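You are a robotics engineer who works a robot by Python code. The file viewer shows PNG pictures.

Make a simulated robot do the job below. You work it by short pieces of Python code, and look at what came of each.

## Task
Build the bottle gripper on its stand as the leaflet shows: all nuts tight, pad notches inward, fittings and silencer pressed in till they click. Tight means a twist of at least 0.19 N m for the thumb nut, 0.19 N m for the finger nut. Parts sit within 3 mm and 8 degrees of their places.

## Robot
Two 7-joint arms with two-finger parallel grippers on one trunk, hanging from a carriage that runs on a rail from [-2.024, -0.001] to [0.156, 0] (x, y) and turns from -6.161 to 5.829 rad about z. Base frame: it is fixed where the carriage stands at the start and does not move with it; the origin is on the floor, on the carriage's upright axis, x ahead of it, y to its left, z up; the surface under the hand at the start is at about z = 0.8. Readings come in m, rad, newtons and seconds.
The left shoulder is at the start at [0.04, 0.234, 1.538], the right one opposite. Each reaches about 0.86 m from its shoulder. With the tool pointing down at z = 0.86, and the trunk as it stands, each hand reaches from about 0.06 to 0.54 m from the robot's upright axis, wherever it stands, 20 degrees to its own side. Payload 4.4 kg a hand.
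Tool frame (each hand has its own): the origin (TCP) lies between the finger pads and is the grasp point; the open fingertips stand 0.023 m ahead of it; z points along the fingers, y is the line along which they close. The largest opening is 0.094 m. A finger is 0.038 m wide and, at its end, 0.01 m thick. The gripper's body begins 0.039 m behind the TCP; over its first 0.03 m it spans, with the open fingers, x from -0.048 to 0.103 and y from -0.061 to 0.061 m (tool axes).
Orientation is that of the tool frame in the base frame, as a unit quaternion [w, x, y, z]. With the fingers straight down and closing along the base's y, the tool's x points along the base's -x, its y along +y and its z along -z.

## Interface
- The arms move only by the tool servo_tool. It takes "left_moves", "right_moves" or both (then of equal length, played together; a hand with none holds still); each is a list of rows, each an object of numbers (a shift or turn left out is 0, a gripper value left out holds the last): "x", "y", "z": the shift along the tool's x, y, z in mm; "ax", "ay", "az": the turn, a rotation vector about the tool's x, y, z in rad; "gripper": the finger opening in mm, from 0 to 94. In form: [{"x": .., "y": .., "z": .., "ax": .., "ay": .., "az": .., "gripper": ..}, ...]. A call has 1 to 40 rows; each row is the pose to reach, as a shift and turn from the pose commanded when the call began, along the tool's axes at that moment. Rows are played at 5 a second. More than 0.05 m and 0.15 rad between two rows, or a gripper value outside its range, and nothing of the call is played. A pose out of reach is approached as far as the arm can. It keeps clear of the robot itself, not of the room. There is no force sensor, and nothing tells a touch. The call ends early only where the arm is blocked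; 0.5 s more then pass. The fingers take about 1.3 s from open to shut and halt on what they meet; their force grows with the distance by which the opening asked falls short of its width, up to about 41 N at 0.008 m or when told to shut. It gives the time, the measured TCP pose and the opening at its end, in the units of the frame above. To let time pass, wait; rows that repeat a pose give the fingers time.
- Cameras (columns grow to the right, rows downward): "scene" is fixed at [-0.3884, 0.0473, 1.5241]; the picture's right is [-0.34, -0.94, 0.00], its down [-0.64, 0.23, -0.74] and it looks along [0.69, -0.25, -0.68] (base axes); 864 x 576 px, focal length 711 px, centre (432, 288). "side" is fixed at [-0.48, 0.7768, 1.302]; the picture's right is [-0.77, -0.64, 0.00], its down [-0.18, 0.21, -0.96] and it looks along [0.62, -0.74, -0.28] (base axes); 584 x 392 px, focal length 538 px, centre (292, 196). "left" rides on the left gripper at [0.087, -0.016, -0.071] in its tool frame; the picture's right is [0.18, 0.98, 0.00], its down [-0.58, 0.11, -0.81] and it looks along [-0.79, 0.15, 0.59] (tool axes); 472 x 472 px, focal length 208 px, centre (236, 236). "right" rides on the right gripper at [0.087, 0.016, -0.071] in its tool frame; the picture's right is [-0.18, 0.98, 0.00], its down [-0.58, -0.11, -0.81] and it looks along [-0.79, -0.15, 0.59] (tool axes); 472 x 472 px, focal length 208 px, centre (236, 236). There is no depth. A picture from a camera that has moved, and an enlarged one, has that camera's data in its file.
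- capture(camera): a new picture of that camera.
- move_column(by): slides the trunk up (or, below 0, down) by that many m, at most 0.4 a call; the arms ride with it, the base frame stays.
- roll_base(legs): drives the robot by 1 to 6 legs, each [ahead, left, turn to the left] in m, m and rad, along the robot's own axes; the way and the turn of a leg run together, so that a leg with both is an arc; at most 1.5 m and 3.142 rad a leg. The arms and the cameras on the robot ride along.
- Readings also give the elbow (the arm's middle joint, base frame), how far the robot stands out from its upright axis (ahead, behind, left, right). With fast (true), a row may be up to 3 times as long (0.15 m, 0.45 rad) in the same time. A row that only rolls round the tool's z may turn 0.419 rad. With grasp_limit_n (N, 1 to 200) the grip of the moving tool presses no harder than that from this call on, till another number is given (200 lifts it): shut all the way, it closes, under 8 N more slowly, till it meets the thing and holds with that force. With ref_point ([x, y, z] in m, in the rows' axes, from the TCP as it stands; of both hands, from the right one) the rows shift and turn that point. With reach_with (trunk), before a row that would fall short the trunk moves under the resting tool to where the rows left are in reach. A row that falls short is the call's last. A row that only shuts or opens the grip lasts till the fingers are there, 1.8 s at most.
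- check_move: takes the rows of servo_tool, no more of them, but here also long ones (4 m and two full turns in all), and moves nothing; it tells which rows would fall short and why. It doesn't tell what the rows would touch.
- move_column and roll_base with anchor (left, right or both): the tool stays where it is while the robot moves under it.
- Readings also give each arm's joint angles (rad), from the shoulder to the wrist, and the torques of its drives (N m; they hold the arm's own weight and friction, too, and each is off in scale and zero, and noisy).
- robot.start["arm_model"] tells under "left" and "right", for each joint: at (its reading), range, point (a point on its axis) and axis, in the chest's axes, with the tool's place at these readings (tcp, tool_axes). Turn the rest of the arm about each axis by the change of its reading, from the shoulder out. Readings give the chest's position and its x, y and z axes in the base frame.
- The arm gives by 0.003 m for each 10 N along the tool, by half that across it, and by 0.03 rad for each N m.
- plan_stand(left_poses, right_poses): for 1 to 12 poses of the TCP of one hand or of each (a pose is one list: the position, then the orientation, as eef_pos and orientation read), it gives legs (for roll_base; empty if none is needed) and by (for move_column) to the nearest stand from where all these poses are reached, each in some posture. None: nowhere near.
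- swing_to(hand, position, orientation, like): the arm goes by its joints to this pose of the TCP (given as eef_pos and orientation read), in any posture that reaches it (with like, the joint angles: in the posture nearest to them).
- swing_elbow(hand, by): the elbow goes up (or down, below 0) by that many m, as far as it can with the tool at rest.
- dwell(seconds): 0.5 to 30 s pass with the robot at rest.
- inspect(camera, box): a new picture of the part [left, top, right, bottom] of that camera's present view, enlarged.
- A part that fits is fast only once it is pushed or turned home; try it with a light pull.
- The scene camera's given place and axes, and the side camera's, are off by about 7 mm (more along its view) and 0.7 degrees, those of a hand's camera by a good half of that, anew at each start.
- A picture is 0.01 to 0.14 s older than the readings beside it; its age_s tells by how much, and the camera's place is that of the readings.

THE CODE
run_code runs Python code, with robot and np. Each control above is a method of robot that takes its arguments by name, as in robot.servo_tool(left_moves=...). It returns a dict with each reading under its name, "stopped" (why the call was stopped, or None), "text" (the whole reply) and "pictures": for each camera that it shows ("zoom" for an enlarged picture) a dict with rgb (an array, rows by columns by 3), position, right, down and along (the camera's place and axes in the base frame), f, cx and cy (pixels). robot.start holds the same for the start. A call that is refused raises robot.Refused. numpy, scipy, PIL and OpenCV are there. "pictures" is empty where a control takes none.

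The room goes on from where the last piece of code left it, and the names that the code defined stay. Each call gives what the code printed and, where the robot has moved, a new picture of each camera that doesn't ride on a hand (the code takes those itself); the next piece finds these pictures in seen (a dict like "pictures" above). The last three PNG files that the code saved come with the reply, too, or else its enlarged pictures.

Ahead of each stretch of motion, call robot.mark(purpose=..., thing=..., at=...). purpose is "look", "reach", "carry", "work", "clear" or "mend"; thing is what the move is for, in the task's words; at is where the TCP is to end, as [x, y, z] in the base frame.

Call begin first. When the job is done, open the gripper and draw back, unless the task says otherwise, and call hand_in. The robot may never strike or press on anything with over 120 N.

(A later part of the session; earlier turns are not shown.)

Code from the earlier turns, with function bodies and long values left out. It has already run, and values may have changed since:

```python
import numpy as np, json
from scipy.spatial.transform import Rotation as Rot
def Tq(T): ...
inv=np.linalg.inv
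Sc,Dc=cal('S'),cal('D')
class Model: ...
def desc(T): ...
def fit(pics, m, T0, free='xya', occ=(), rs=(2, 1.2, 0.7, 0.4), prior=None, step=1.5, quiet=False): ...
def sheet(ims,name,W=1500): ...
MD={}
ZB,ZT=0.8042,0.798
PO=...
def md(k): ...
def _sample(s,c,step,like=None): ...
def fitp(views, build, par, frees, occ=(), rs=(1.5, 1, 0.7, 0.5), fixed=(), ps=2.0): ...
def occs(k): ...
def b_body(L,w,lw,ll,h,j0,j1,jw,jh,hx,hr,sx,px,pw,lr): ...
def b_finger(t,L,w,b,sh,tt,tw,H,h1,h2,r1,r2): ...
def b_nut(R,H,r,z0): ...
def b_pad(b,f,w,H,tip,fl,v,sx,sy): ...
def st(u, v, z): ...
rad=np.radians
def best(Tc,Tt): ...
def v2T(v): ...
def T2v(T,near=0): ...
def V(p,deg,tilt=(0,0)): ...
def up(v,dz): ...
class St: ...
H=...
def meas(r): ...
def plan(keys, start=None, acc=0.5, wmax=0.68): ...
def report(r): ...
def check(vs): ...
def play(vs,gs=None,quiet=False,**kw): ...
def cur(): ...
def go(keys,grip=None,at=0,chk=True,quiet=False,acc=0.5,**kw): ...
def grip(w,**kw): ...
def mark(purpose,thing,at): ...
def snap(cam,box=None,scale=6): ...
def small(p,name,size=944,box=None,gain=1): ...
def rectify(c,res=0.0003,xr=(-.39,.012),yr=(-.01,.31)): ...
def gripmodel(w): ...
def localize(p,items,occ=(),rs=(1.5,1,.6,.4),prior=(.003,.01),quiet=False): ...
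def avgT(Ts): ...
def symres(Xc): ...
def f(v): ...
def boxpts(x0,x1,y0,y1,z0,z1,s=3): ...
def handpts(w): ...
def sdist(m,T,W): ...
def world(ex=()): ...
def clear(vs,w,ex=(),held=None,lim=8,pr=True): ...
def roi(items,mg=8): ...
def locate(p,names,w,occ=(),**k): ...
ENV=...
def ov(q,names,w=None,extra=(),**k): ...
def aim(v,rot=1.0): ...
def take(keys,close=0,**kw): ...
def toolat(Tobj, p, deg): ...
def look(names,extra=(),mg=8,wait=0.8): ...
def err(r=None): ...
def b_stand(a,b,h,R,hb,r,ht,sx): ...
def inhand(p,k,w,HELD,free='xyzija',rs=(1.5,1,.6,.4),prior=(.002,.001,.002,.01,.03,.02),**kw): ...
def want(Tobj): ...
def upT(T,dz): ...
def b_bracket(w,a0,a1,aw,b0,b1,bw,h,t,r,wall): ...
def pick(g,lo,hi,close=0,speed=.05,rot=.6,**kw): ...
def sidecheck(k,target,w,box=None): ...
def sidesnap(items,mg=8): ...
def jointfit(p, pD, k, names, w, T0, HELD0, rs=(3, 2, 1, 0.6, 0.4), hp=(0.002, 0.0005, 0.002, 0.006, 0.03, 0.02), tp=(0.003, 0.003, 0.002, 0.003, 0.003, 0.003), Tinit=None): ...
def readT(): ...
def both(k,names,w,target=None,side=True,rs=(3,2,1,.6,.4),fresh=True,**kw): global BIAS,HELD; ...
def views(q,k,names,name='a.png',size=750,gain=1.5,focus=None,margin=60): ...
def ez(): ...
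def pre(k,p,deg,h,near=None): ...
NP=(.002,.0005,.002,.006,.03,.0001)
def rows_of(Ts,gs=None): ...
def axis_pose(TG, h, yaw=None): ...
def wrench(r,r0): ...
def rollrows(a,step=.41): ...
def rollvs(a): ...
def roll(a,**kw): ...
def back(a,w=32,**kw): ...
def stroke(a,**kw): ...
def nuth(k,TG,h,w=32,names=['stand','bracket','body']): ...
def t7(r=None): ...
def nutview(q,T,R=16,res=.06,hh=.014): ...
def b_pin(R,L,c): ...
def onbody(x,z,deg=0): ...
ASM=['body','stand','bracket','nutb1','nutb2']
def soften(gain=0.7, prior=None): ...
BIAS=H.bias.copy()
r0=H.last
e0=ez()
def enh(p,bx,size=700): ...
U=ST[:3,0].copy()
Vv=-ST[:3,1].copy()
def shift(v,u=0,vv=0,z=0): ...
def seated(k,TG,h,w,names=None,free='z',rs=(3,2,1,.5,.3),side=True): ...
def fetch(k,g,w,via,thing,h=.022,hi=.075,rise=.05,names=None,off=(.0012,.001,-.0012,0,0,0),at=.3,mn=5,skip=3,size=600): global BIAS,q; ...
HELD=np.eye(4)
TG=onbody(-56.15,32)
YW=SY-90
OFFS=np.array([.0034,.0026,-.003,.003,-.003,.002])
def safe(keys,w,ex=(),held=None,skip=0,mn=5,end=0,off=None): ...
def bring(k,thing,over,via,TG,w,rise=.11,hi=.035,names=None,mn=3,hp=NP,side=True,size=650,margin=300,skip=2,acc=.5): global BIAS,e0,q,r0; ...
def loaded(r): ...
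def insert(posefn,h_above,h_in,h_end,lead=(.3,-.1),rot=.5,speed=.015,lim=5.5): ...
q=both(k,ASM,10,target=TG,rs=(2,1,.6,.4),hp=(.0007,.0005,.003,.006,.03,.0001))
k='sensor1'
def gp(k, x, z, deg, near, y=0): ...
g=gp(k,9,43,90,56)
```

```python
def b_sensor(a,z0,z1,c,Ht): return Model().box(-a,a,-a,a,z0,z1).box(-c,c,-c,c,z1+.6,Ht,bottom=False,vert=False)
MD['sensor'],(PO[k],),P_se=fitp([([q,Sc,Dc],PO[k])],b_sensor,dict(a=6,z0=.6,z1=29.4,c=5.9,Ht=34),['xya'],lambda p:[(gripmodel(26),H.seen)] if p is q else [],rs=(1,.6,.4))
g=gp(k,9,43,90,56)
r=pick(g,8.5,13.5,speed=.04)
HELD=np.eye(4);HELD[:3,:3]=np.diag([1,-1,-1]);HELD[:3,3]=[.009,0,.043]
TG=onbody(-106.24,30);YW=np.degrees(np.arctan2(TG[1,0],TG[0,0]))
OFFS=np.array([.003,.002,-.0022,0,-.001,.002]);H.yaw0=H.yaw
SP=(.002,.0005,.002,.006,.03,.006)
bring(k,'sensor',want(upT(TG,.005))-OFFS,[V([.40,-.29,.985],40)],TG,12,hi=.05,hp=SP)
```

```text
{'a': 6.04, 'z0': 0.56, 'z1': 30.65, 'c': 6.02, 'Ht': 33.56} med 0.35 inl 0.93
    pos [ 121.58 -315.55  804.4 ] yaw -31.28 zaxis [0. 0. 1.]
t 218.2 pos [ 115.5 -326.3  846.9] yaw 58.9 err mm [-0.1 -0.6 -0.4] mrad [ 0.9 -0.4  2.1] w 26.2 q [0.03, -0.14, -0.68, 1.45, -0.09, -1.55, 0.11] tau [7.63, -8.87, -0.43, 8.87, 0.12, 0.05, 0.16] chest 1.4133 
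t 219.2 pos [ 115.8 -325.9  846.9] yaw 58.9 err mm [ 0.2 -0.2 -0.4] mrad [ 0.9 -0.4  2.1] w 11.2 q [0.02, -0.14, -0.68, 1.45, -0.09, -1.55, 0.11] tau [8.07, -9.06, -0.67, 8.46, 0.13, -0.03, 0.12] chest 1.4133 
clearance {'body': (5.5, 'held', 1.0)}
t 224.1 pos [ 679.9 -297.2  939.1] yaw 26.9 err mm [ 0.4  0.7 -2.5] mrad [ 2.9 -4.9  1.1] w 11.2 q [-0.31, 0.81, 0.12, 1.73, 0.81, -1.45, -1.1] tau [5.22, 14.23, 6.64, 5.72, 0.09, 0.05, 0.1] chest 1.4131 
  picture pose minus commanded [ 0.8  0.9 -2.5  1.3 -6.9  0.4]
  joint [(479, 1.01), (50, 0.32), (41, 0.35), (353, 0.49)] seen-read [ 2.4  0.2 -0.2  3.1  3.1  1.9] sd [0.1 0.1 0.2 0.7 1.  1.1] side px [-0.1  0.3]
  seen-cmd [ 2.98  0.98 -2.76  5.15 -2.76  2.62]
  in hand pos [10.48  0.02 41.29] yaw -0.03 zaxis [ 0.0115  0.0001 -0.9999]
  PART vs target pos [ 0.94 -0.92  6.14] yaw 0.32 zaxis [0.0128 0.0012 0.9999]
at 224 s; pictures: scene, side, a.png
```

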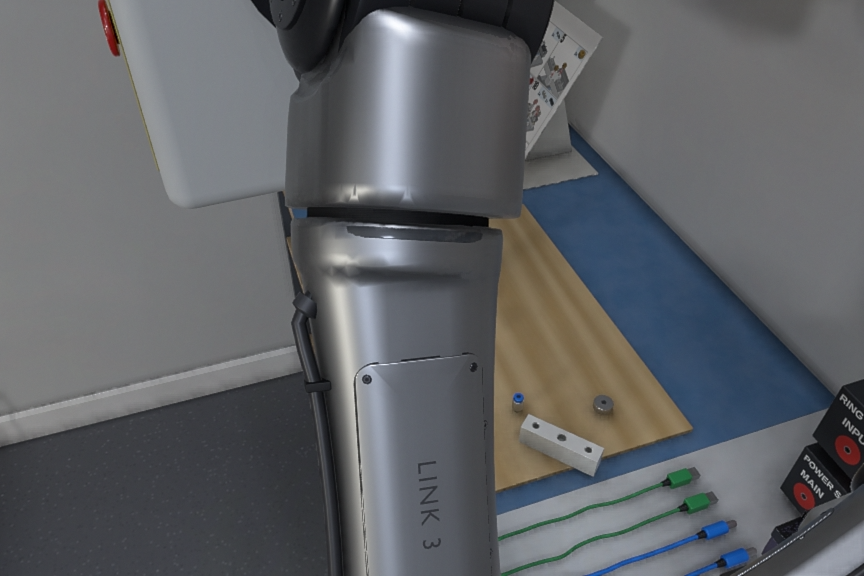

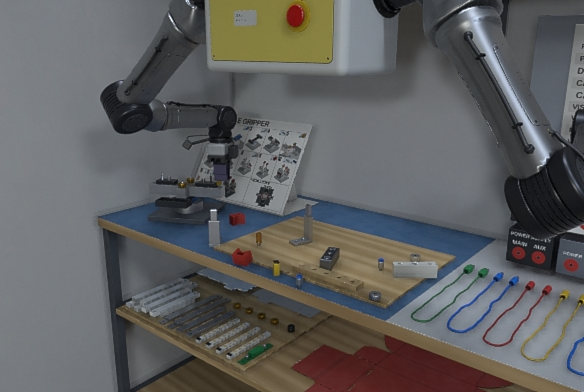

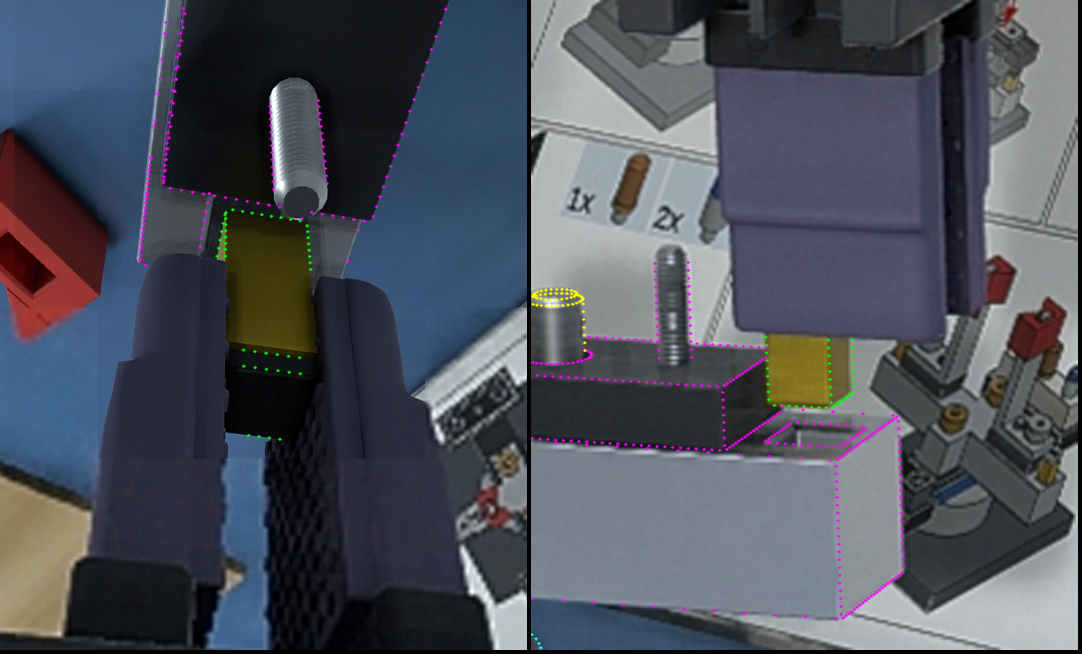

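```python
soften(.75)
HELD[:3,:3]=Rot.from_rotvec(Rot.from_matrix(HELD[:3,:3]@np.diag([1,-1,-1])).as_rotvec()*.5).as_matrix()@np.diag([1,-1,-1])
r=insert(lambda h:want(upT(TG,h)),.002,-.005,-.0115)
F,fz=loaded(r)
if fz<5:
    r=go([(up(cur(),-.003),.012)],chk=False);loaded(r)
q=both(k,ASM,12,target=TG,rs=(2,1,.6,.4),hp=(.0007,.0005,.003,.006,.03,.006))
views(q,k,ASM,focus=k,margin=150,size=500,gain=1.7)
```

```text
F [ 1.5  1.2 -0.4] dz 1.2
t 226.5 pos [ 677.3 -298.1  922.2] yaw 26.3 err mm [-0.5 -0.3 -1.6] mrad [-5.1  1.6  1.5] w 11.2 q [-0.28, 0.78, 0.09, 1.68, 0.78, -1.44, -1.13] tau [7.01, 14.35, 6.8, 6.34, -0.04, 0.4, 0.14] chest 1.4130 
    F [ 0.4  3.1 -0.1] dz 0.9
    F [ 0.4  3.1 -0.1] dz 0.9
t 227.3 pos [ 677.3 -298.5  920.8] yaw 26.3 err mm [-0.5 -0.7  0. ] mrad [-5.1 -0.4  1. ] w 11.2 q [-0.28, 0.78, 0.09, 1.68, 0.78, -1.44, -1.13] tau [5.56, 12.19, 5.12, 4.02, -0.22, 0.62, 0.09] chest 1.4131 
    F [-1.2  5.   9.5] dz 2.5
  picture pose minus commanded [-0.2 -0.2  1.5 -3.2 -1.5  1.8]
  joint [(458, 1.23), (20, 0.42), (2, 0.3), (284, 0.51)] seen-read [ 3.   0.9 -1.3  3.1  2.7  1.6] sd [0.  0.  0.1 0.7 0.9 1. ] side px [-0.1  0.3]
  seen-cmd [ 2.66  0.46 -0.57 -1.02  1.8   3.01]
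  in hand pos [10.51  0.02 41.52] yaw -0.01 zaxis [ 0.003   0.0001 -1.    ]
  PART vs target pos [ -0.66  -0.28 -12.68] yaw -0.17 zaxis [-0.0025 -0.0035  1.    ]
at 227 s; pictures: scene, side, a.png
```

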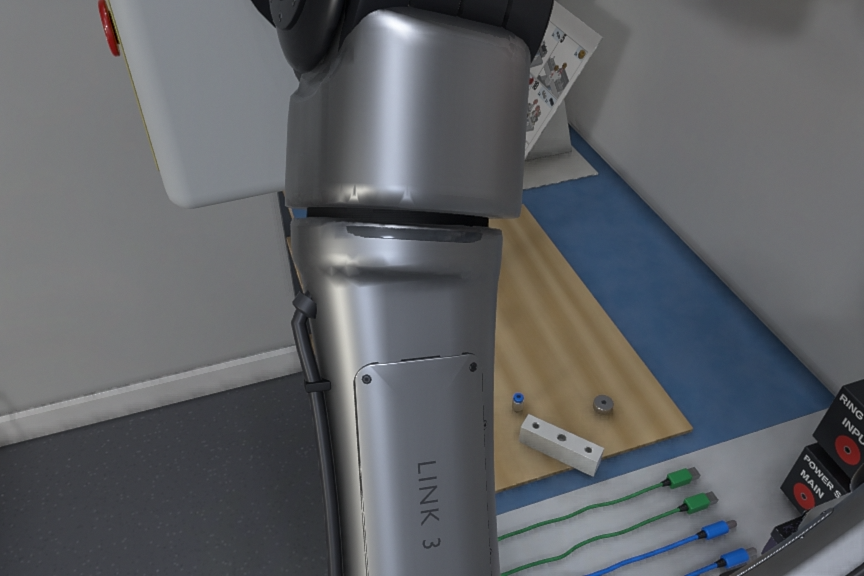

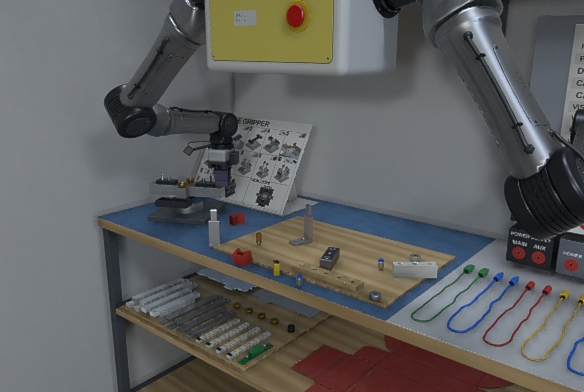

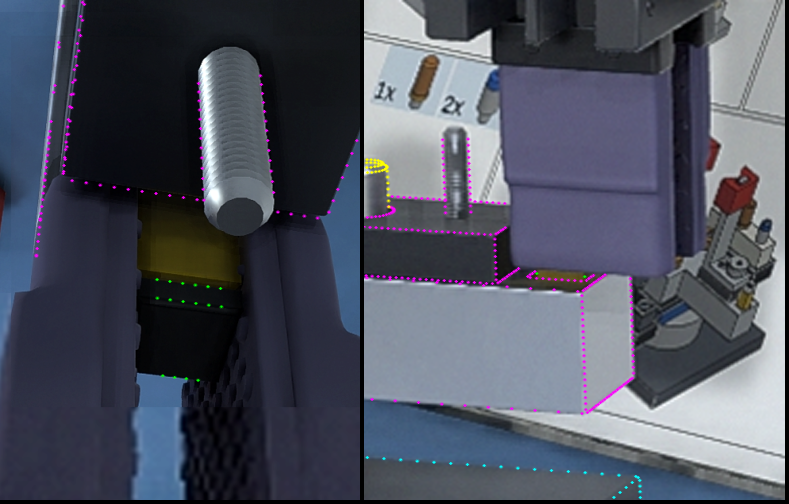

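```python
mark('clear','sensor',up(cur(),.05))
r=grip(26)
q=seated(k,TG,-.0127,26,rs=(1.5,1,.5,.3));ASM.append(k);DEP=(inv(TG)@PO[k])[2,3]
k='sensor2';PO[k][2,3]=.7965
PO[k]=fit([Sc,Dc],md(k),PO[k],'xyza',rs=(1.5,1,.6));print(desc(PO[k]))
g=gp(k,9.5,42,180,145)
fetch(k,g,26,[V([.46,-.17,.97],90)],'sensor',names=[k],h=.024,rise=.06)
```

```text
t 228.4 pos [ 677.3 -299.3  920.4] yaw 26.3 err mm [-0.5 -1.5 -0.4] mrad [-5.1 -0.4  1. ] w 26.2 q [-0.28, 0.78, 0.09, 1.68, 0.78, -1.43, -1.13] tau [5.16, 14.28, 6.66, 6.34, 0.12, -0.08, 0.15] chest 1.4129 
  picture pose minus commanded [-1.2 -0.7 -1.3 -2.1  0.3  3.5]
  joint [(371, 1.17)] seen-read [ 2.7  0.4 -3.4  4.9  4.3  2.4] sd [0.  0.1 0.1 0.9 0.9 0.9] side px [0. 0.]
  seen-cmd [ 1.82 -0.75 -4.25  1.31  4.21  4.67]
  PLACED vs target pos [  0.     0.   -11.69] yaw 0.00 zaxis [0. 0. 1.]
  fit n [123, 122] med px 0.19 inl 0.94 d [-0.01 -0.03  0.33  0.    0.   -0.41]
pos [276.62 -78.38 796.83] yaw -34.57 zaxis [0. 0. 1.]
clearance {}
clearance {'sensor2': (7.0, 'finger', 1.0), 'wood': (9.8, 'finger', 0.67), 'board': (11.6, 'finger', 1.0)}
t 233.0 pos [282.1 -85.  860.7] yaw 145.3 err mm [-1.1 -0.2 -3.3] mrad [-1.6  1.3 -2.5] w 26.2 q [-0.83, -0.12, -0.23, 2.09, -0.26, -1.3, 1.08] tau [-5.44, -3.99, -2.05, 8.06, 0.26, -0.03, 0.08] chest 1.4145 
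  picture pose minus commanded [ 0.3  0.  -2.5 -4.   0.1 -3.3]
  joint [(124, 0.39)] seen-read [ 0.3  1.6  0.1 -0.7 -0.5  0.3] sd [0.4 0.2 0.6 2.9 2.5 2.8] side px [0. 0.]
  seen-cmd [-0.14  1.52 -2.8  -3.5   0.21 -2.63]
  in tool pos [ 8.23  0.2  64.38] yaw 179.80 zaxis [-0.002   0.0017 -1.    ]
at 233 s; pictures: scene, side, a.png
```

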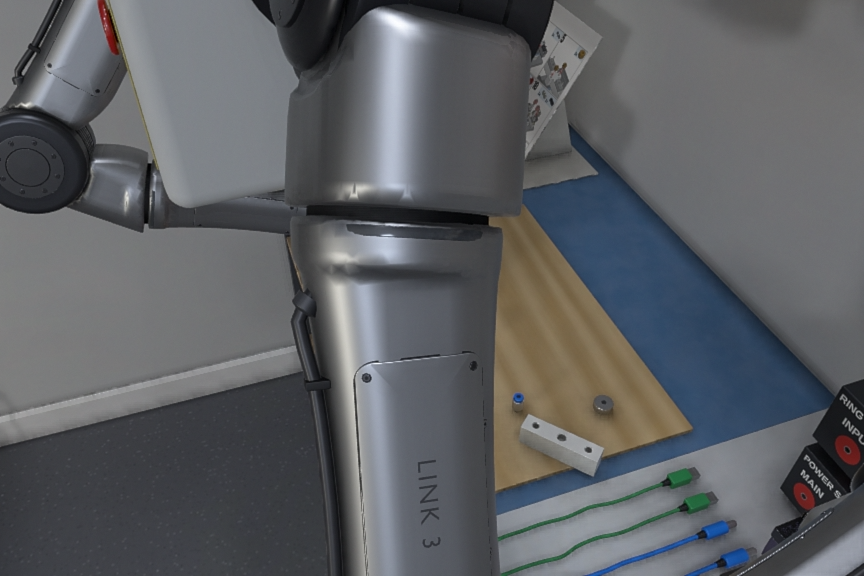

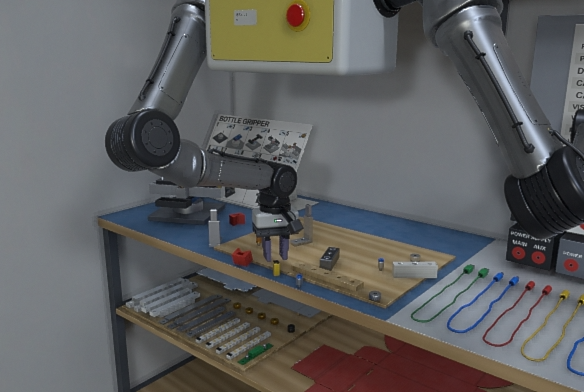

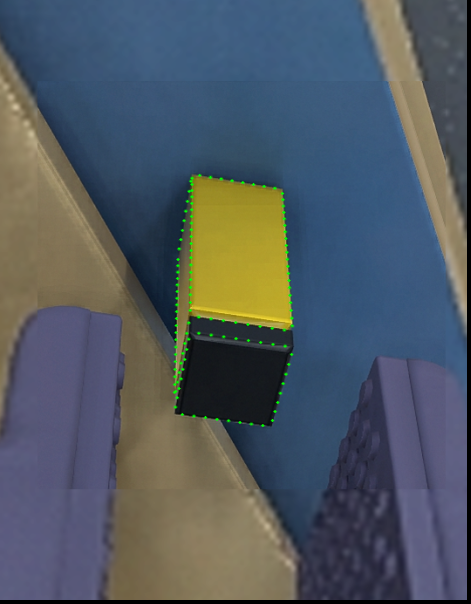

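```python
PO['sensor1']=onbody(-106.24,18)
r=pick(g,8.5,13.5,speed=.04)
HELD=np.eye(4);HELD[:3,:3]=np.diag([1,-1,-1]);HELD[:3,3]=[.0095,0,.042]
TG=onbody(106.24,30,180)
OFFS=np.array([.0036,.0028,-.0028,0,-.002,.002])
ov_=T2v(upT(TG,.005)@inv(HELD),rad(207))-OFFS
bring(k,'sensor',ov_,[V([.55,-.17,.985],175)],TG,12,hi=.05,hp=SP,rise=.125)
print(H.last['left_elbow'])
```

```text
t 234.3 pos [284.4 -86.  839.6] yaw 145.2 err mm [ 0.2 -0.9 -1.6] mrad [-5.5  1.4 -3.6] w 26.2 q [-0.8, -0.12, -0.22, 2.02, -0.25, -1.25, 1.08] tau [-5.59, -3.16, -2.1, 7.56, 0.16, 0.05, 0.14] chest 1.4145 
t 235.0 pos [284.4 -86.  839.4] yaw 145.7 err mm [ 0.2 -0.9 -1.8] mrad [ 3.3  0.8 -5.5] w 11.3 q [-0.8, -0.12, -0.21, 2.02, -0.25, -1.25, 1.08] tau [-5.51, -3.9, -1.91, 7.7, 0.17, -0.01, 0.13] chest 1.4145 
clearance {'body': (5.4, 'held', 1.0)}
t 240.0 pos [ 885.1 -195.   938.2] yaw 206.6 err mm [-0.  -0.3 -3. ] mrad [-2.9 -1.5  0.1] w 11.2 q [-0.09, 0.58, 0.89, 1.21, 0.42, -1.62, 1.08] tau [4.04, 17.52, 3.45, 8.01, 0.04, 0.09, 0.19] chest 1.4140 
  picture pose minus commanded [-1.   0.4 -1.5 -1.9  0.8  1. ]
  joint [(480, 0.95), (43, 0.44), (43, 0.41), (310, 0.44)] seen-read [ 4.4  2.8 -1.9  4.3  0.7  0.2] sd [0.  0.1 0.1 0.4 0.9 0.8] side px [ 0.1 -0.1]
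  seen-cmd [ 3.93  2.78 -4.19  1.88  0.31  0.71]
  in hand pos [11.41  0.08 41.49] yaw -0.00 zaxis [-0.0015 -0.0001 -1.    ]
  PART vs target pos [1.53 0.05 4.09] yaw 0.11 zaxis [0.0007 0.0016 1.    ]
[0.6111, -0.0166, 1.1146]
at 240 s; pictures: scene, side, a.png
```

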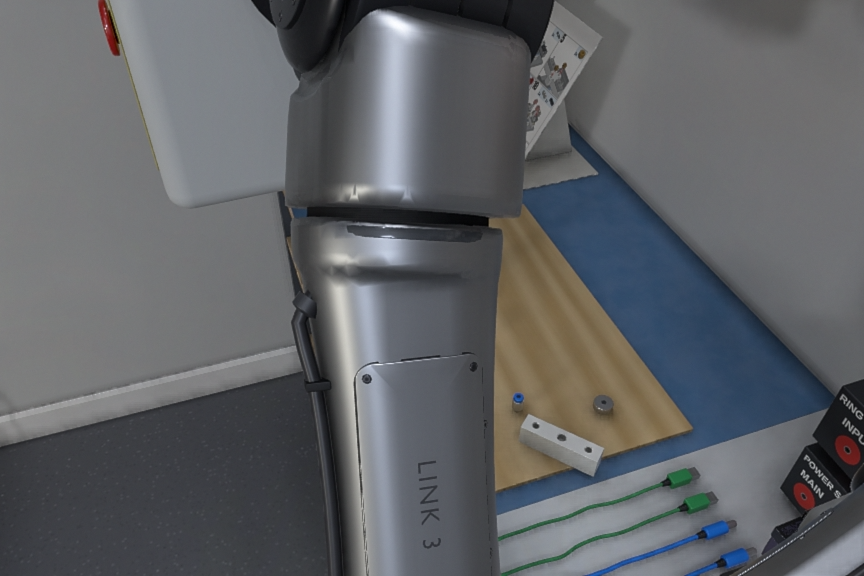

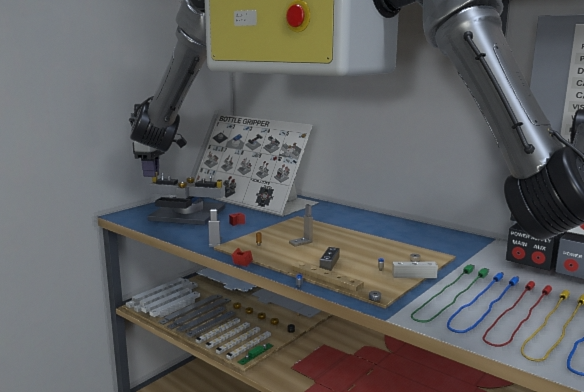

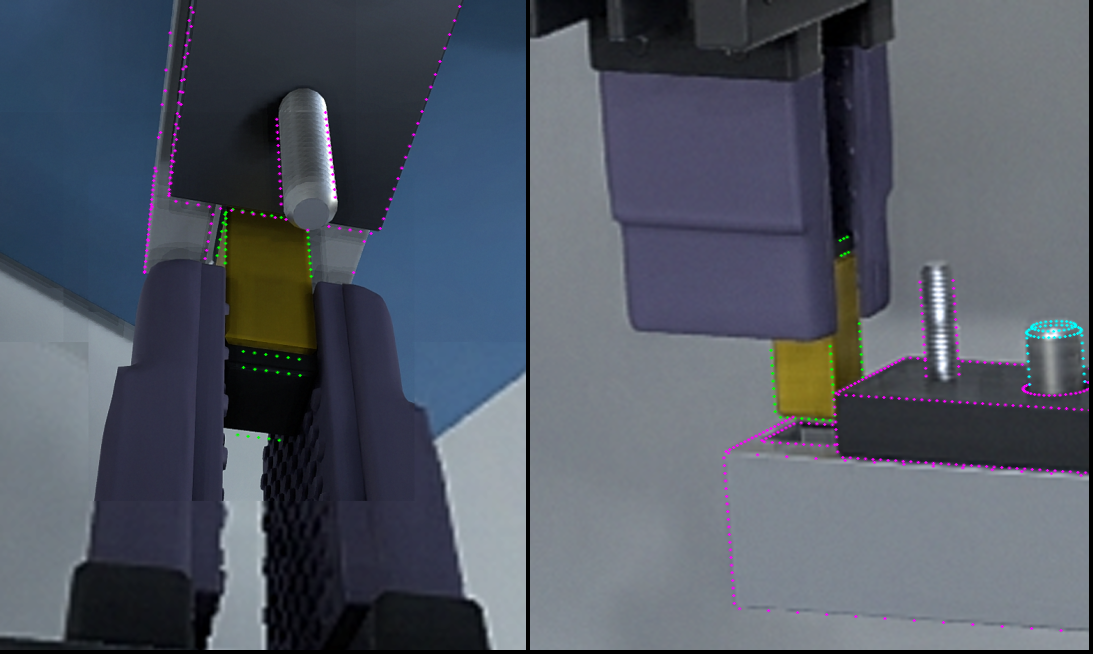

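```python
soften(.75)
r=insert(lambda h:want(upT(TG,h)),.0025,-.005,-.0135)
q=both(k,ASM,12,target=TG,rs=(2,1,.6,.4),hp=(.0007,.0005,.003,.006,.03,.006))
views(q,k,ASM,focus=k,margin=150,size=500,gain=1.7)
if (inv(TG)@PO[k])[2,3]<-.011:
    mark('clear','sensor',up(cur(),.05));r=grip(26)
```

```text
F [-0.5  0.7 -0.5] dz -1.3
t 242.1 pos [ 885.8 -194.   923. ] yaw 206.6 err mm [-0.6 -0.2 -0.3] mrad [-2.1 -0.7  1.9] w 11.2 q [-0.08, 0.58, 0.88, 1.15, 0.42, -1.57, 1.06] tau [4.53, 16.76, 2.95, 6.27, 0.08, 0.35, 0.1] chest 1.4141 
    F [-3.1  1.6  5.3] dz 2.0
  picture pose minus commanded [ 0.   0.2 -0.5 -2.1  2.5  2.2]
  joint [(454, 1.11), (20, 0.27), (12, 0.77), (340, 0.48)] seen-read [ 4.2  2.8 -1.8  3.8  0.1 -0.6] sd [0.  0.  0.1 0.4 0.9 0.8] side px [-0.1 -0.1]
  seen-cmd [ 3.91  2.86 -2.23  1.68  1.01  1.5 ]
  in hand pos [11.56  0.07 42.31] yaw -0.02 zaxis [-0.0016  0.0001 -1.    ]
  PART vs target pos [  0.13  -0.23 -12.69] yaw 0.07 zaxis [-0.0005  0.0013  1.    ]
t 242.9 pos [ 887.3 -193.5  920.9] yaw 206.7 err mm [ 0.9  0.3 -2.4] mrad [-0.2  0.7  4.3] w 26.0 q [-0.07, 0.58, 0.88, 1.14, 0.42, -1.57, 1.06] tau [4.57, 17.64, 3.32, 8.08, 0.07, 0.07, 0.17] chest 1.4139
at 243 s; pictures: scene, side, a.png
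```

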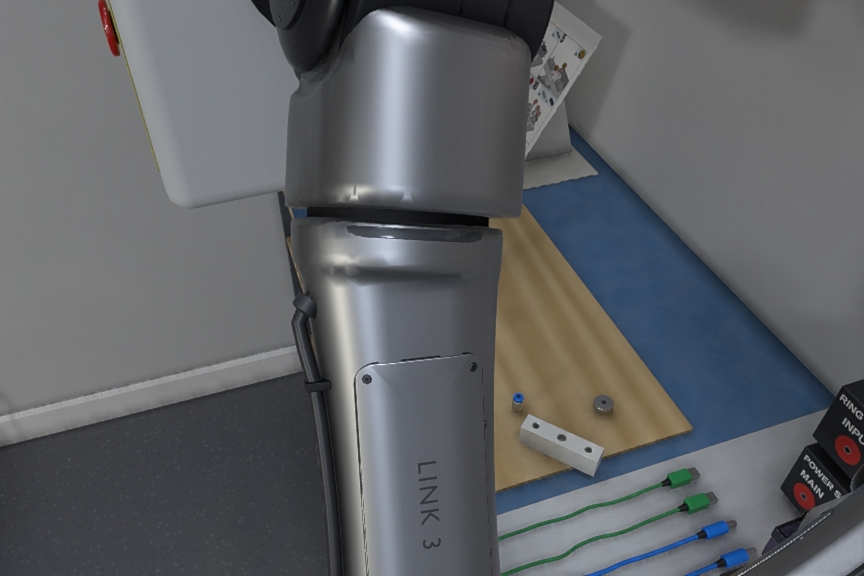

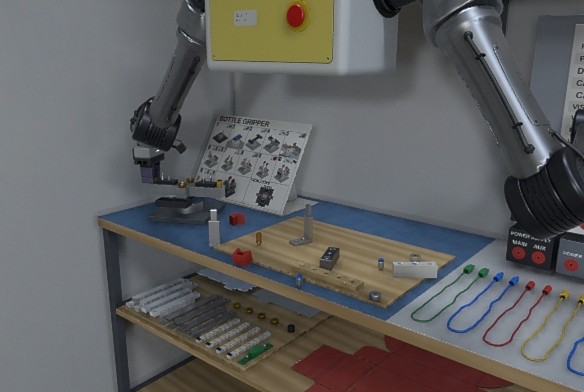

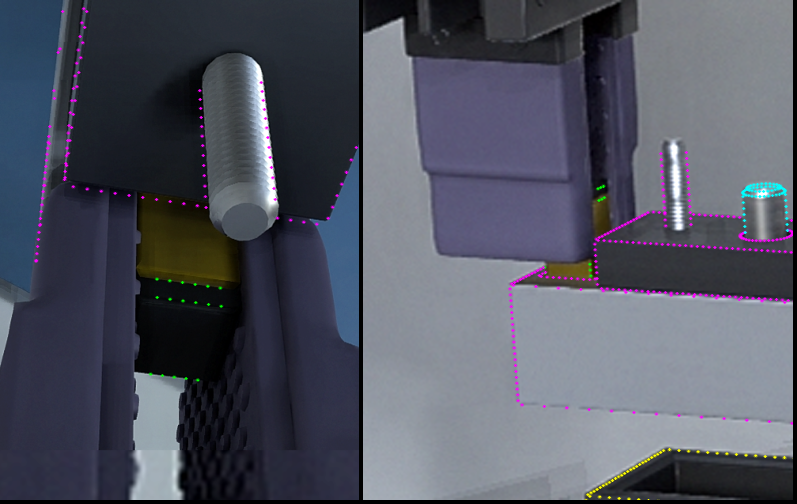

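```python
PO['sensor2']=onbody(106.24,17.6);PO['sensor1']=onbody(-106.24,17.6);ASM.append('sensor2')
k='finger2'
g=gp(k,0,67,180,131)
fetch(k,g,44,[V([.68,-.15,1.0],165)],'finger',names=[k,'pad1'],h=.05,hi=.10,rise=.065,size=700,at=.4)
```

```text
clearance {}
clearance {'finger2': (6.3, 'rail', 1.0)}
t 246.6 pos [ 518.7 -115.6  911. ] yaw 130.9 err mm [ 0.5 -2.3 -3.8] mrad [ 3.3 -0.2  4.5] w 43.9 q [-0.78, 0.24, 0.28, 2.21, 0.37, -1.47, 0.6] tau [-4.32, 4.13, 3.34, 8.21, 0.23, -0.04, 0.15] chest 1.4140 
  picture pose minus commanded [ 1.1  0.1 -3.   3.9 -0.1  3.8]
  joint [(442, 0.49)] seen-read [ 2.   1.5 -0.3 -1.   1.1  0.7] sd [0.2 0.1 0.2 1.1 1.  1.1] side px [0. 0.]
  seen-cmd [ 2.81  0.47 -3.69  2.58  0.99  4.9 ]
  in tool pos [  1.01  -0.52 114.51] yaw -179.85 zaxis [ 0.0039 -0.0031 -1.    ]
at 247 s; pictures: scene, side, a.png
```

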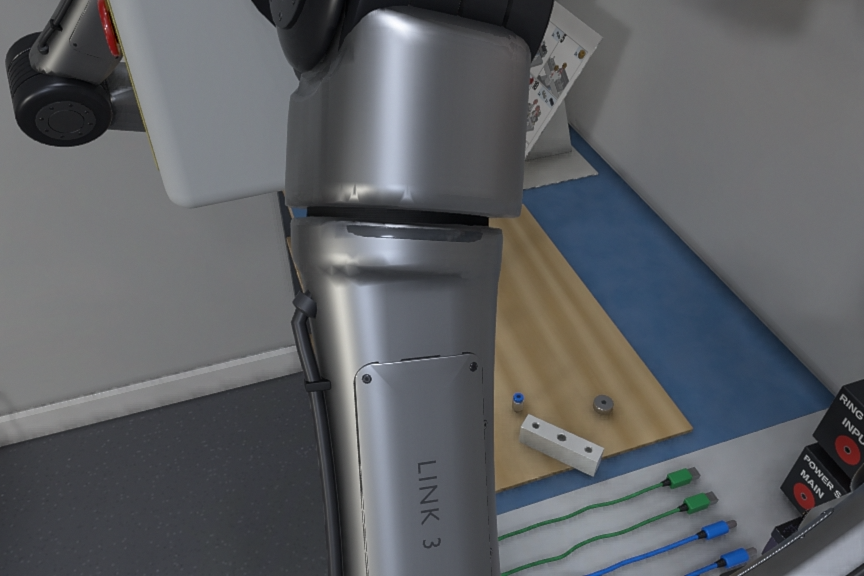

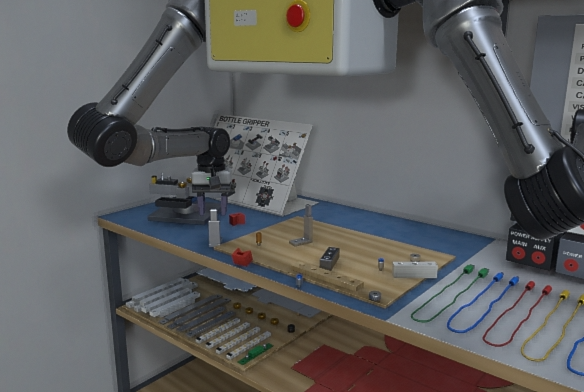

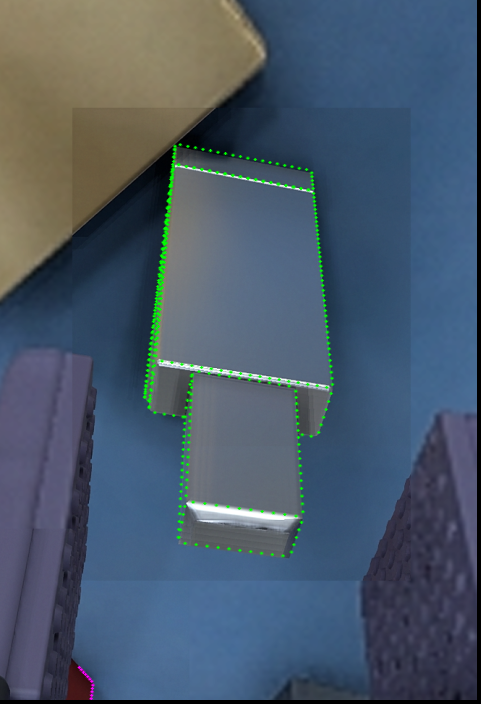

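```python
r=pick(g,24,29,speed=.06)
HELD=inv(v2T(g))@PO[k]
TG=onbody(40.95,42,0)
OFFS=np.array([.0036,.0027,-.003,0,-.001,.002])
ov_=T2v(upT(TG,.027)@inv(HELD),rad(207))-OFFS
bring(k,'finger',ov_,[V([.66,-.16,1.02],170)],TG,27,hi=.025,hp=(.002,.0005,.002,.004,.02,.004),rise=.12,skip=3,margin=150,size=750)
```

```text
t 248.0 pos [ 517.9 -112.6  865.4] yaw 130.6 err mm [ 0.9  0.4 -1.1] mrad [-0.1 -0.6  4.7] w 43.9 q [-0.74, 0.22, 0.24, 2.06, 0.33, -1.35, 0.57] tau [-4.47, 3.1, 3.08, 8.06, 0.22, -0.05, 0.15] chest 1.4140 
t 248.9 pos [ 517.7 -112.7  865.3] yaw 130.7 err mm [ 0.7  0.3 -1.2] mrad [ 1.7 -1.4  2.9] w 27.4 q [-0.74, 0.22, 0.24, 2.06, 0.33, -1.35, 0.57] tau [-4.04, 3.7, 2.86, 7.72, 0.16, -0.02, 0.13] chest 1.4140 
clearance {'body': (9.8, 'held', 1.0)}
t 252.5 pos [ 819.3 -228.8  998.9] yaw 206.7 err mm [ 1.  -0.5 -1.5] mrad [-1.  -3.4  3.5] w 27.4 q [-0.3, 0.66, 0.7, 1.58, 0.7, -1.73, 1.47] tau [3.48, 16.27, 5.91, 7.21, 0.07, 0.0, 0.18] chest 1.4127 
  picture pose minus commanded [ 0.5 -0.7 -2.  -0.3 -5.9  4.2]
  joint [(1162, 0.85), (187, 0.6), (282, 0.54), (651, 0.49)] seen-read [ 3.7  2.3 -1.5  4.2  2.2 -0.9] sd [0.1 0.1 0.1 0.4 0.8 0.8] side px [-0.  -0.1]
  seen-cmd [ 4.44  1.65 -3.29  3.51 -2.45  2.89]
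  in hand pos [-1.26  0.01 67.53] yaw -179.97 zaxis [ 0.002   0.0017 -1.    ]
  PART vs target pos [ 1.44 -1.36 26.18] yaw 0.17 zaxis [-0.0006  0.0026  1.    ]
at 253 s; pictures: scene, side, a.png
```

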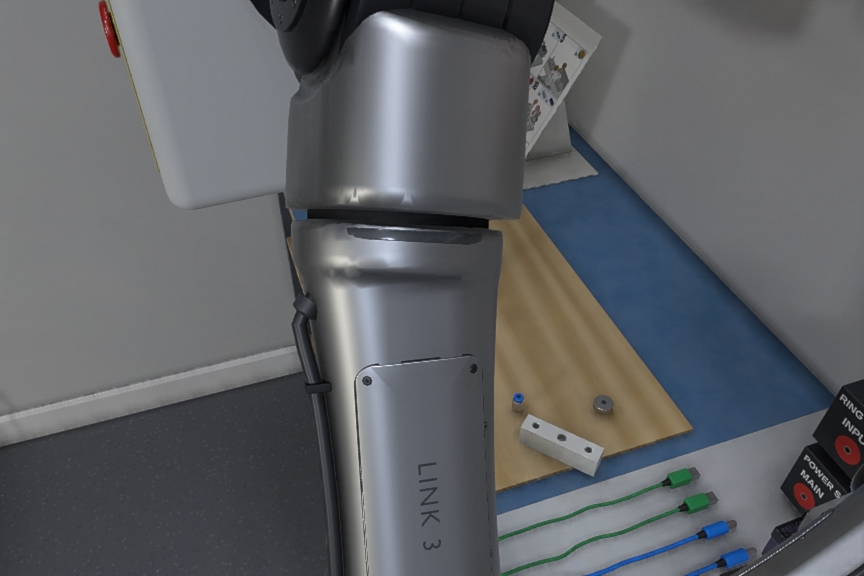

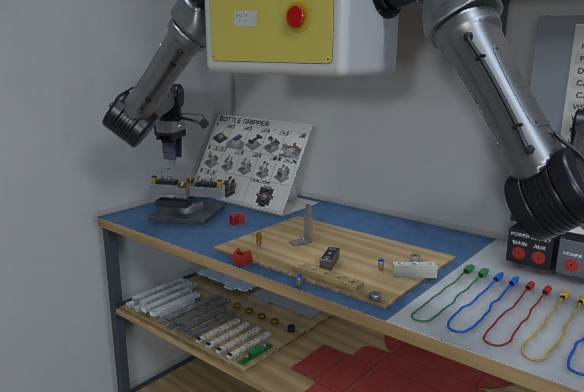

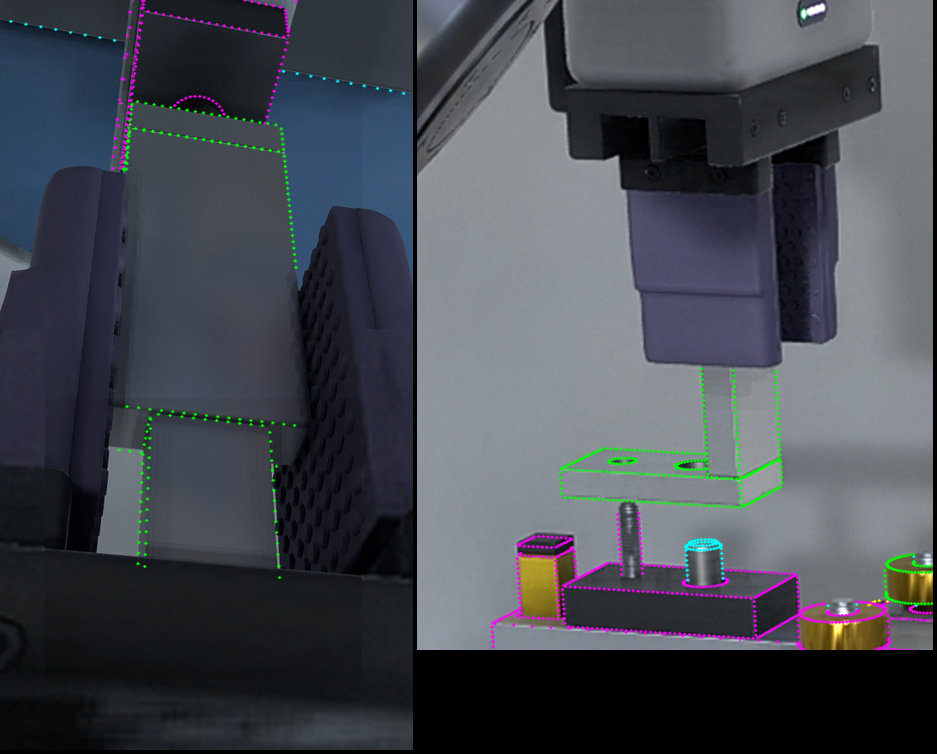

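```python
def insert(posefn,h_above,h_ins,h_end,lead=(.3,-.1),rot=.5,speed=.015,lim=5.5):
    d=np.zeros(3)+(U*lead[0]+Vv*lead[1])*1e-3
    def P(h): v=aim(posefn(h),rot);v[:3]+=d;return v
    for j,h_in in enumerate(np.atleast_1d(h_ins)):
        r=go(([(P(h_above),.02,.001)] if j==0 else [])+[(P(h_in),speed)],chk=False,quiet=True)
        for i in range(4):
            F,fz=loaded(r)
            if fz<lim: break
            if i==3: raise RuntimeError('still blocked')
            l=F[:3]*[1,1,0];n=np.linalg.norm(l);d+=l/max(n,1e-6)*min(.0011,n/6700+.0003)
            r=go([(P(h_in+.001),.01)],chk=False,quiet=True)
    d-=(U*lead[0]+Vv*lead[1])*1e-3*.5
    r=go([(P(h_end),speed*1.5)],chk=False);loaded(r);return r
soften(.7)
r=insert(lambda h:want(upT(TG,h)),.0235,[.017,.007],-.0015)
q=both(k,ASM,27,target=TG,rs=(2,1,.6,.4),hp=(.001,.0005,.002,.004,.02,.004))
views(q,k,ASM,focus=k,margin=150,size=650,gain=1.5)
```

```text
F [-0.  -0.  -0.3] dz 0.4
    F [-0.1  0.1  0. ] dz 1.3
t 255.6 pos [ 817.7 -227.9  973.2] yaw 206.8 err mm [1.  0.1 0.5] mrad [ 1.7 -1.6 -1.3] w 27.4 q [-0.29, 0.64, 0.66, 1.52, 0.68, -1.66, 1.46] tau [3.84, 16.0, 5.3, 6.03, 0.13, 0.16, 0.09] chest 1.4139 
    F [-2.   1.6  3.5] dz 2.3
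  picture pose minus commanded [ 0.2  0.3 -0.7  3.1 -0.5 -0.3]
  joint [(1170, 1.12), (186, 0.7), (263, 0.56), (708, 0.7)] seen-read [ 3.4  1.8 -1.7  1.7 -1.7 -0.9] sd [0.1 0.1 0.1 0.4 0.7 0.8] side px [-0.1 -0.3]
  seen-cmd [ 4.07  2.05 -1.72  4.11 -2.7  -1.66]
  in hand pos [-1.1  -0.   67.36] yaw -179.97 zaxis [ 0.0019  0.0017 -1.    ]
  PART vs target pos [-0.14  0.08  0.15] yaw 0.16 zaxis [-0.0018  0.0028  1.    ]
at 256 s; pictures: scene, side, a.png
```

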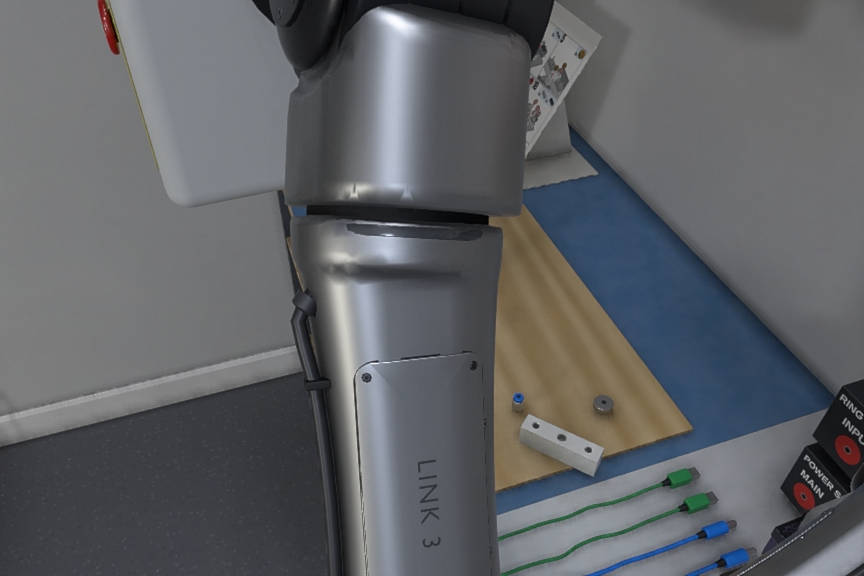

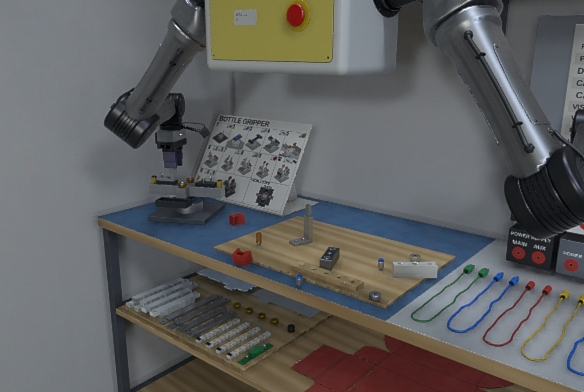

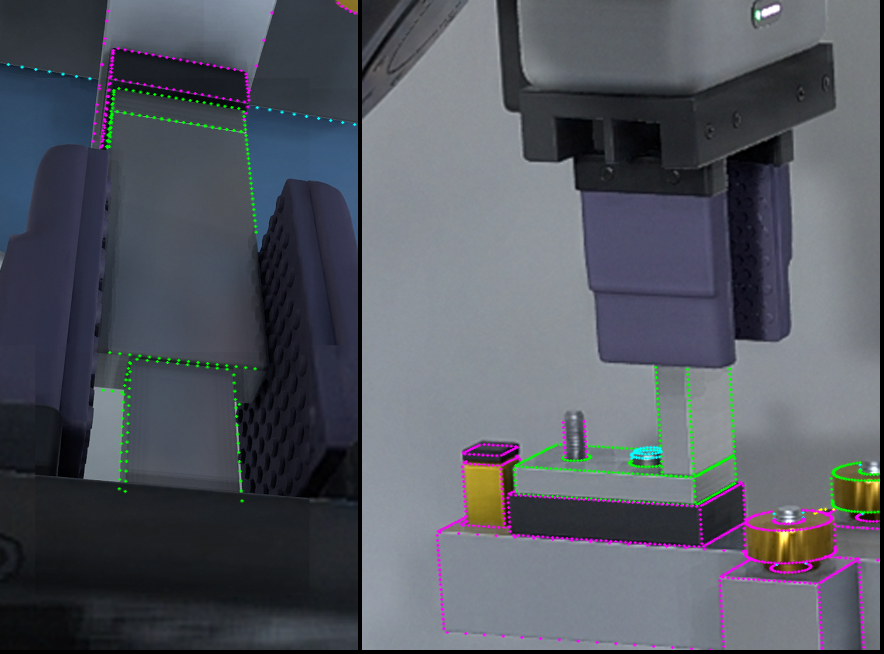

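```python
mark('clear','finger',up(cur(),.06))
r=grip(44)
PO[k]=TG.copy();ASM.append(k)
k='finger1'
g=gp(k,0,67,0,73)
fetch(k,g,44,[V([.6,-.29,1.02],150)],'finger',names=[k],h=.05,hi=.10,rise=.065,size=600,at=.4,skip=2)
```

```text
t 256.5 pos [ 817.2 -228.7  970.1] yaw 206.8 err mm [ 0.5 -0.7 -2.6] mrad [ 1.7 -1.6 -1.3] w 44.3 q [-0.29, 0.64, 0.66, 1.52, 0.68, -1.65, 1.46] tau [4.25, 16.7, 5.64, 6.7, 0.18, 0.07, 0.08] chest 1.4138 
clearance {'finger2': (11.0, 'finger', 0.05)}
clearance {'finger1': (6.3, 'rail', 1.0)}
t 261.6 pos [ 343.6 -282.   922.1] yaw 73.2 err mm [ 1.4 -0.3 -0.3] mrad [ 2.4 -2.  -4. ] w 44.3 q [0.0, 0.58, -0.74, 2.06, 0.42, -1.64, 0.53] tau [7.32, 3.84, 3.53, 7.79, 0.06, 0.07, 0.19] chest 1.4137 
  picture pose minus commanded [ 0.8  1.5 -1.7  0.1  0.9 -3.1]
  joint [(494, 0.87)] seen-read [ 1.6  0.5 -0.9  2.2  1.1 -0. ] sd [0.1 0.3 0.2 1.9 2.1 1. ] side px [0. 0.]
  seen-cmd [ 2.63  1.07 -1.9   3.43  0.49 -3.59]
  in tool pos [ -0.65  -1.73 116.3 ] yaw 0.20 zaxis [ 0.0015  0.0033 -1.    ]
at 262 s; pictures: scene, side, a.png
```

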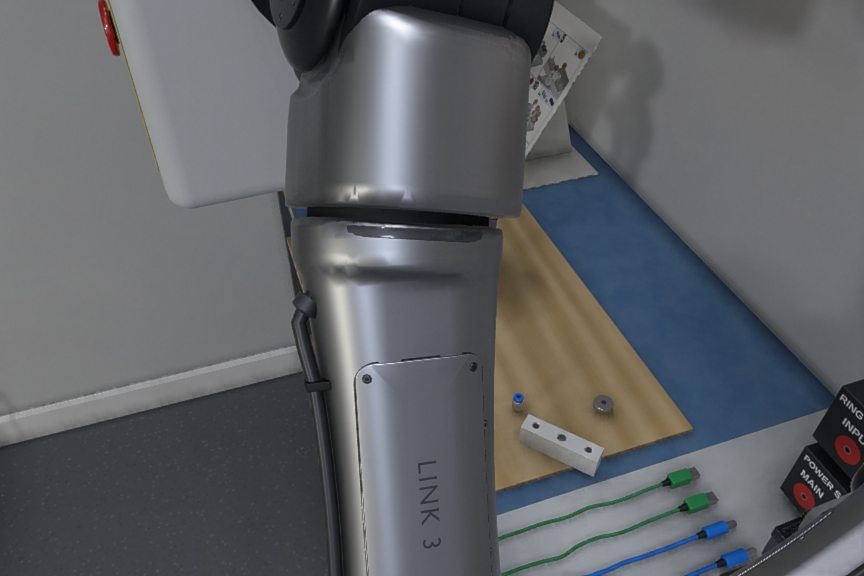

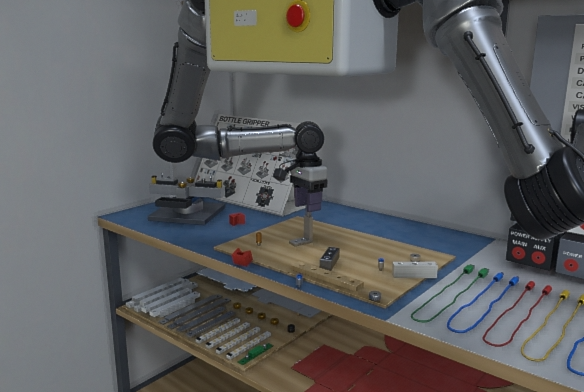

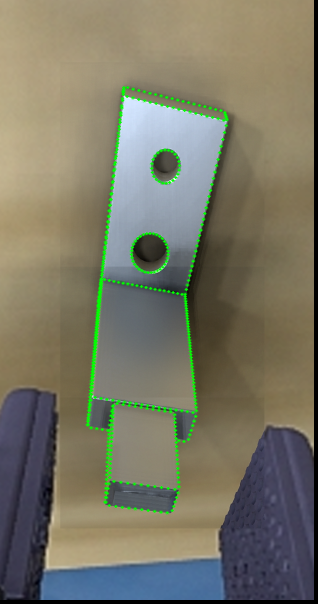

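```python
r=pick(g,24,29,speed=.06)
HELD=inv(v2T(g))@PO[k]
TG=onbody(-40.95,42,180)
OFFS=np.array([.0033,.0018,-.0028,0.002,-.001,.002])
ov_=T2v(upT(TG,.027)@inv(HELD),rad(207))-OFFS
bring(k,'finger',ov_,[V([.56,-.28,1.02],160)],TG,27,hi=.025,hp=(.002,.0005,.002,.004,.02,.004),rise=.10,skip=3,margin=150,size=700)
```

```text
t 263.0 pos [ 342.2 -281.8  873.1] yaw 73.2 err mm [ 1.  -0.1  0.2] mrad [ 3.8 -1.4 -2.7] w 44.3 q [-0.0, 0.55, -0.77, 1.91, 0.38, -1.51, 0.5] tau [6.89, 4.12, 3.52, 7.95, 0.03, 0.08, 0.17] chest 1.4137 
t 263.9 pos [ 342.4 -281.5  872.6] yaw 73.2 err mm [ 1.2  0.2 -0.3] mrad [ 3.8 -1.4 -2.7] w 27.5 q [-0.01, 0.55, -0.77, 1.91, 0.38, -1.51, 0.5] tau [7.2, 3.35, 3.21, 7.76, 0.18, 0.01, 0.12] chest 1.4137 
clearance {'body': (9.5, 'held', 1.0)}
t 268.9 pos [ 746.1 -265.4  998.9] yaw 206.5 err mm [ 0.6 -1.1 -1.3] mrad [-2.9 -2.9  1.5] w 27.5 q [-0.35, 0.7, 0.5, 1.75, 0.78, -1.69, 1.76] tau [4.86, 14.57, 6.62, 6.61, 0.06, 0.04, 0.12] chest 1.4138 
  picture pose minus commanded [-0.7 -0.6 -1.4 -2.6 -1.   1. ]
  joint [(1240, 0.88), (334, 0.76), (286, 0.59), (807, 0.56)] seen-read [ 4.   2.6 -0.5  4.7  1.3 -2.5] sd [0.1 0.1 0.1 0.4 0.7 0.8] side px [0.1 0.2]
  seen-cmd [ 3.99  1.7  -1.8   1.93 -0.65 -1.25]
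  in hand pos [ 1.73  0.12 66.16] yaw -0.05 zaxis [-0.015   0.0016 -0.9999]
  PART vs target pos [ 0.96  0.36 28.83] yaw 0.04 zaxis [-0.0119 -0.0028  0.9999]
at 269 s; pictures: scene, side, a.png
```

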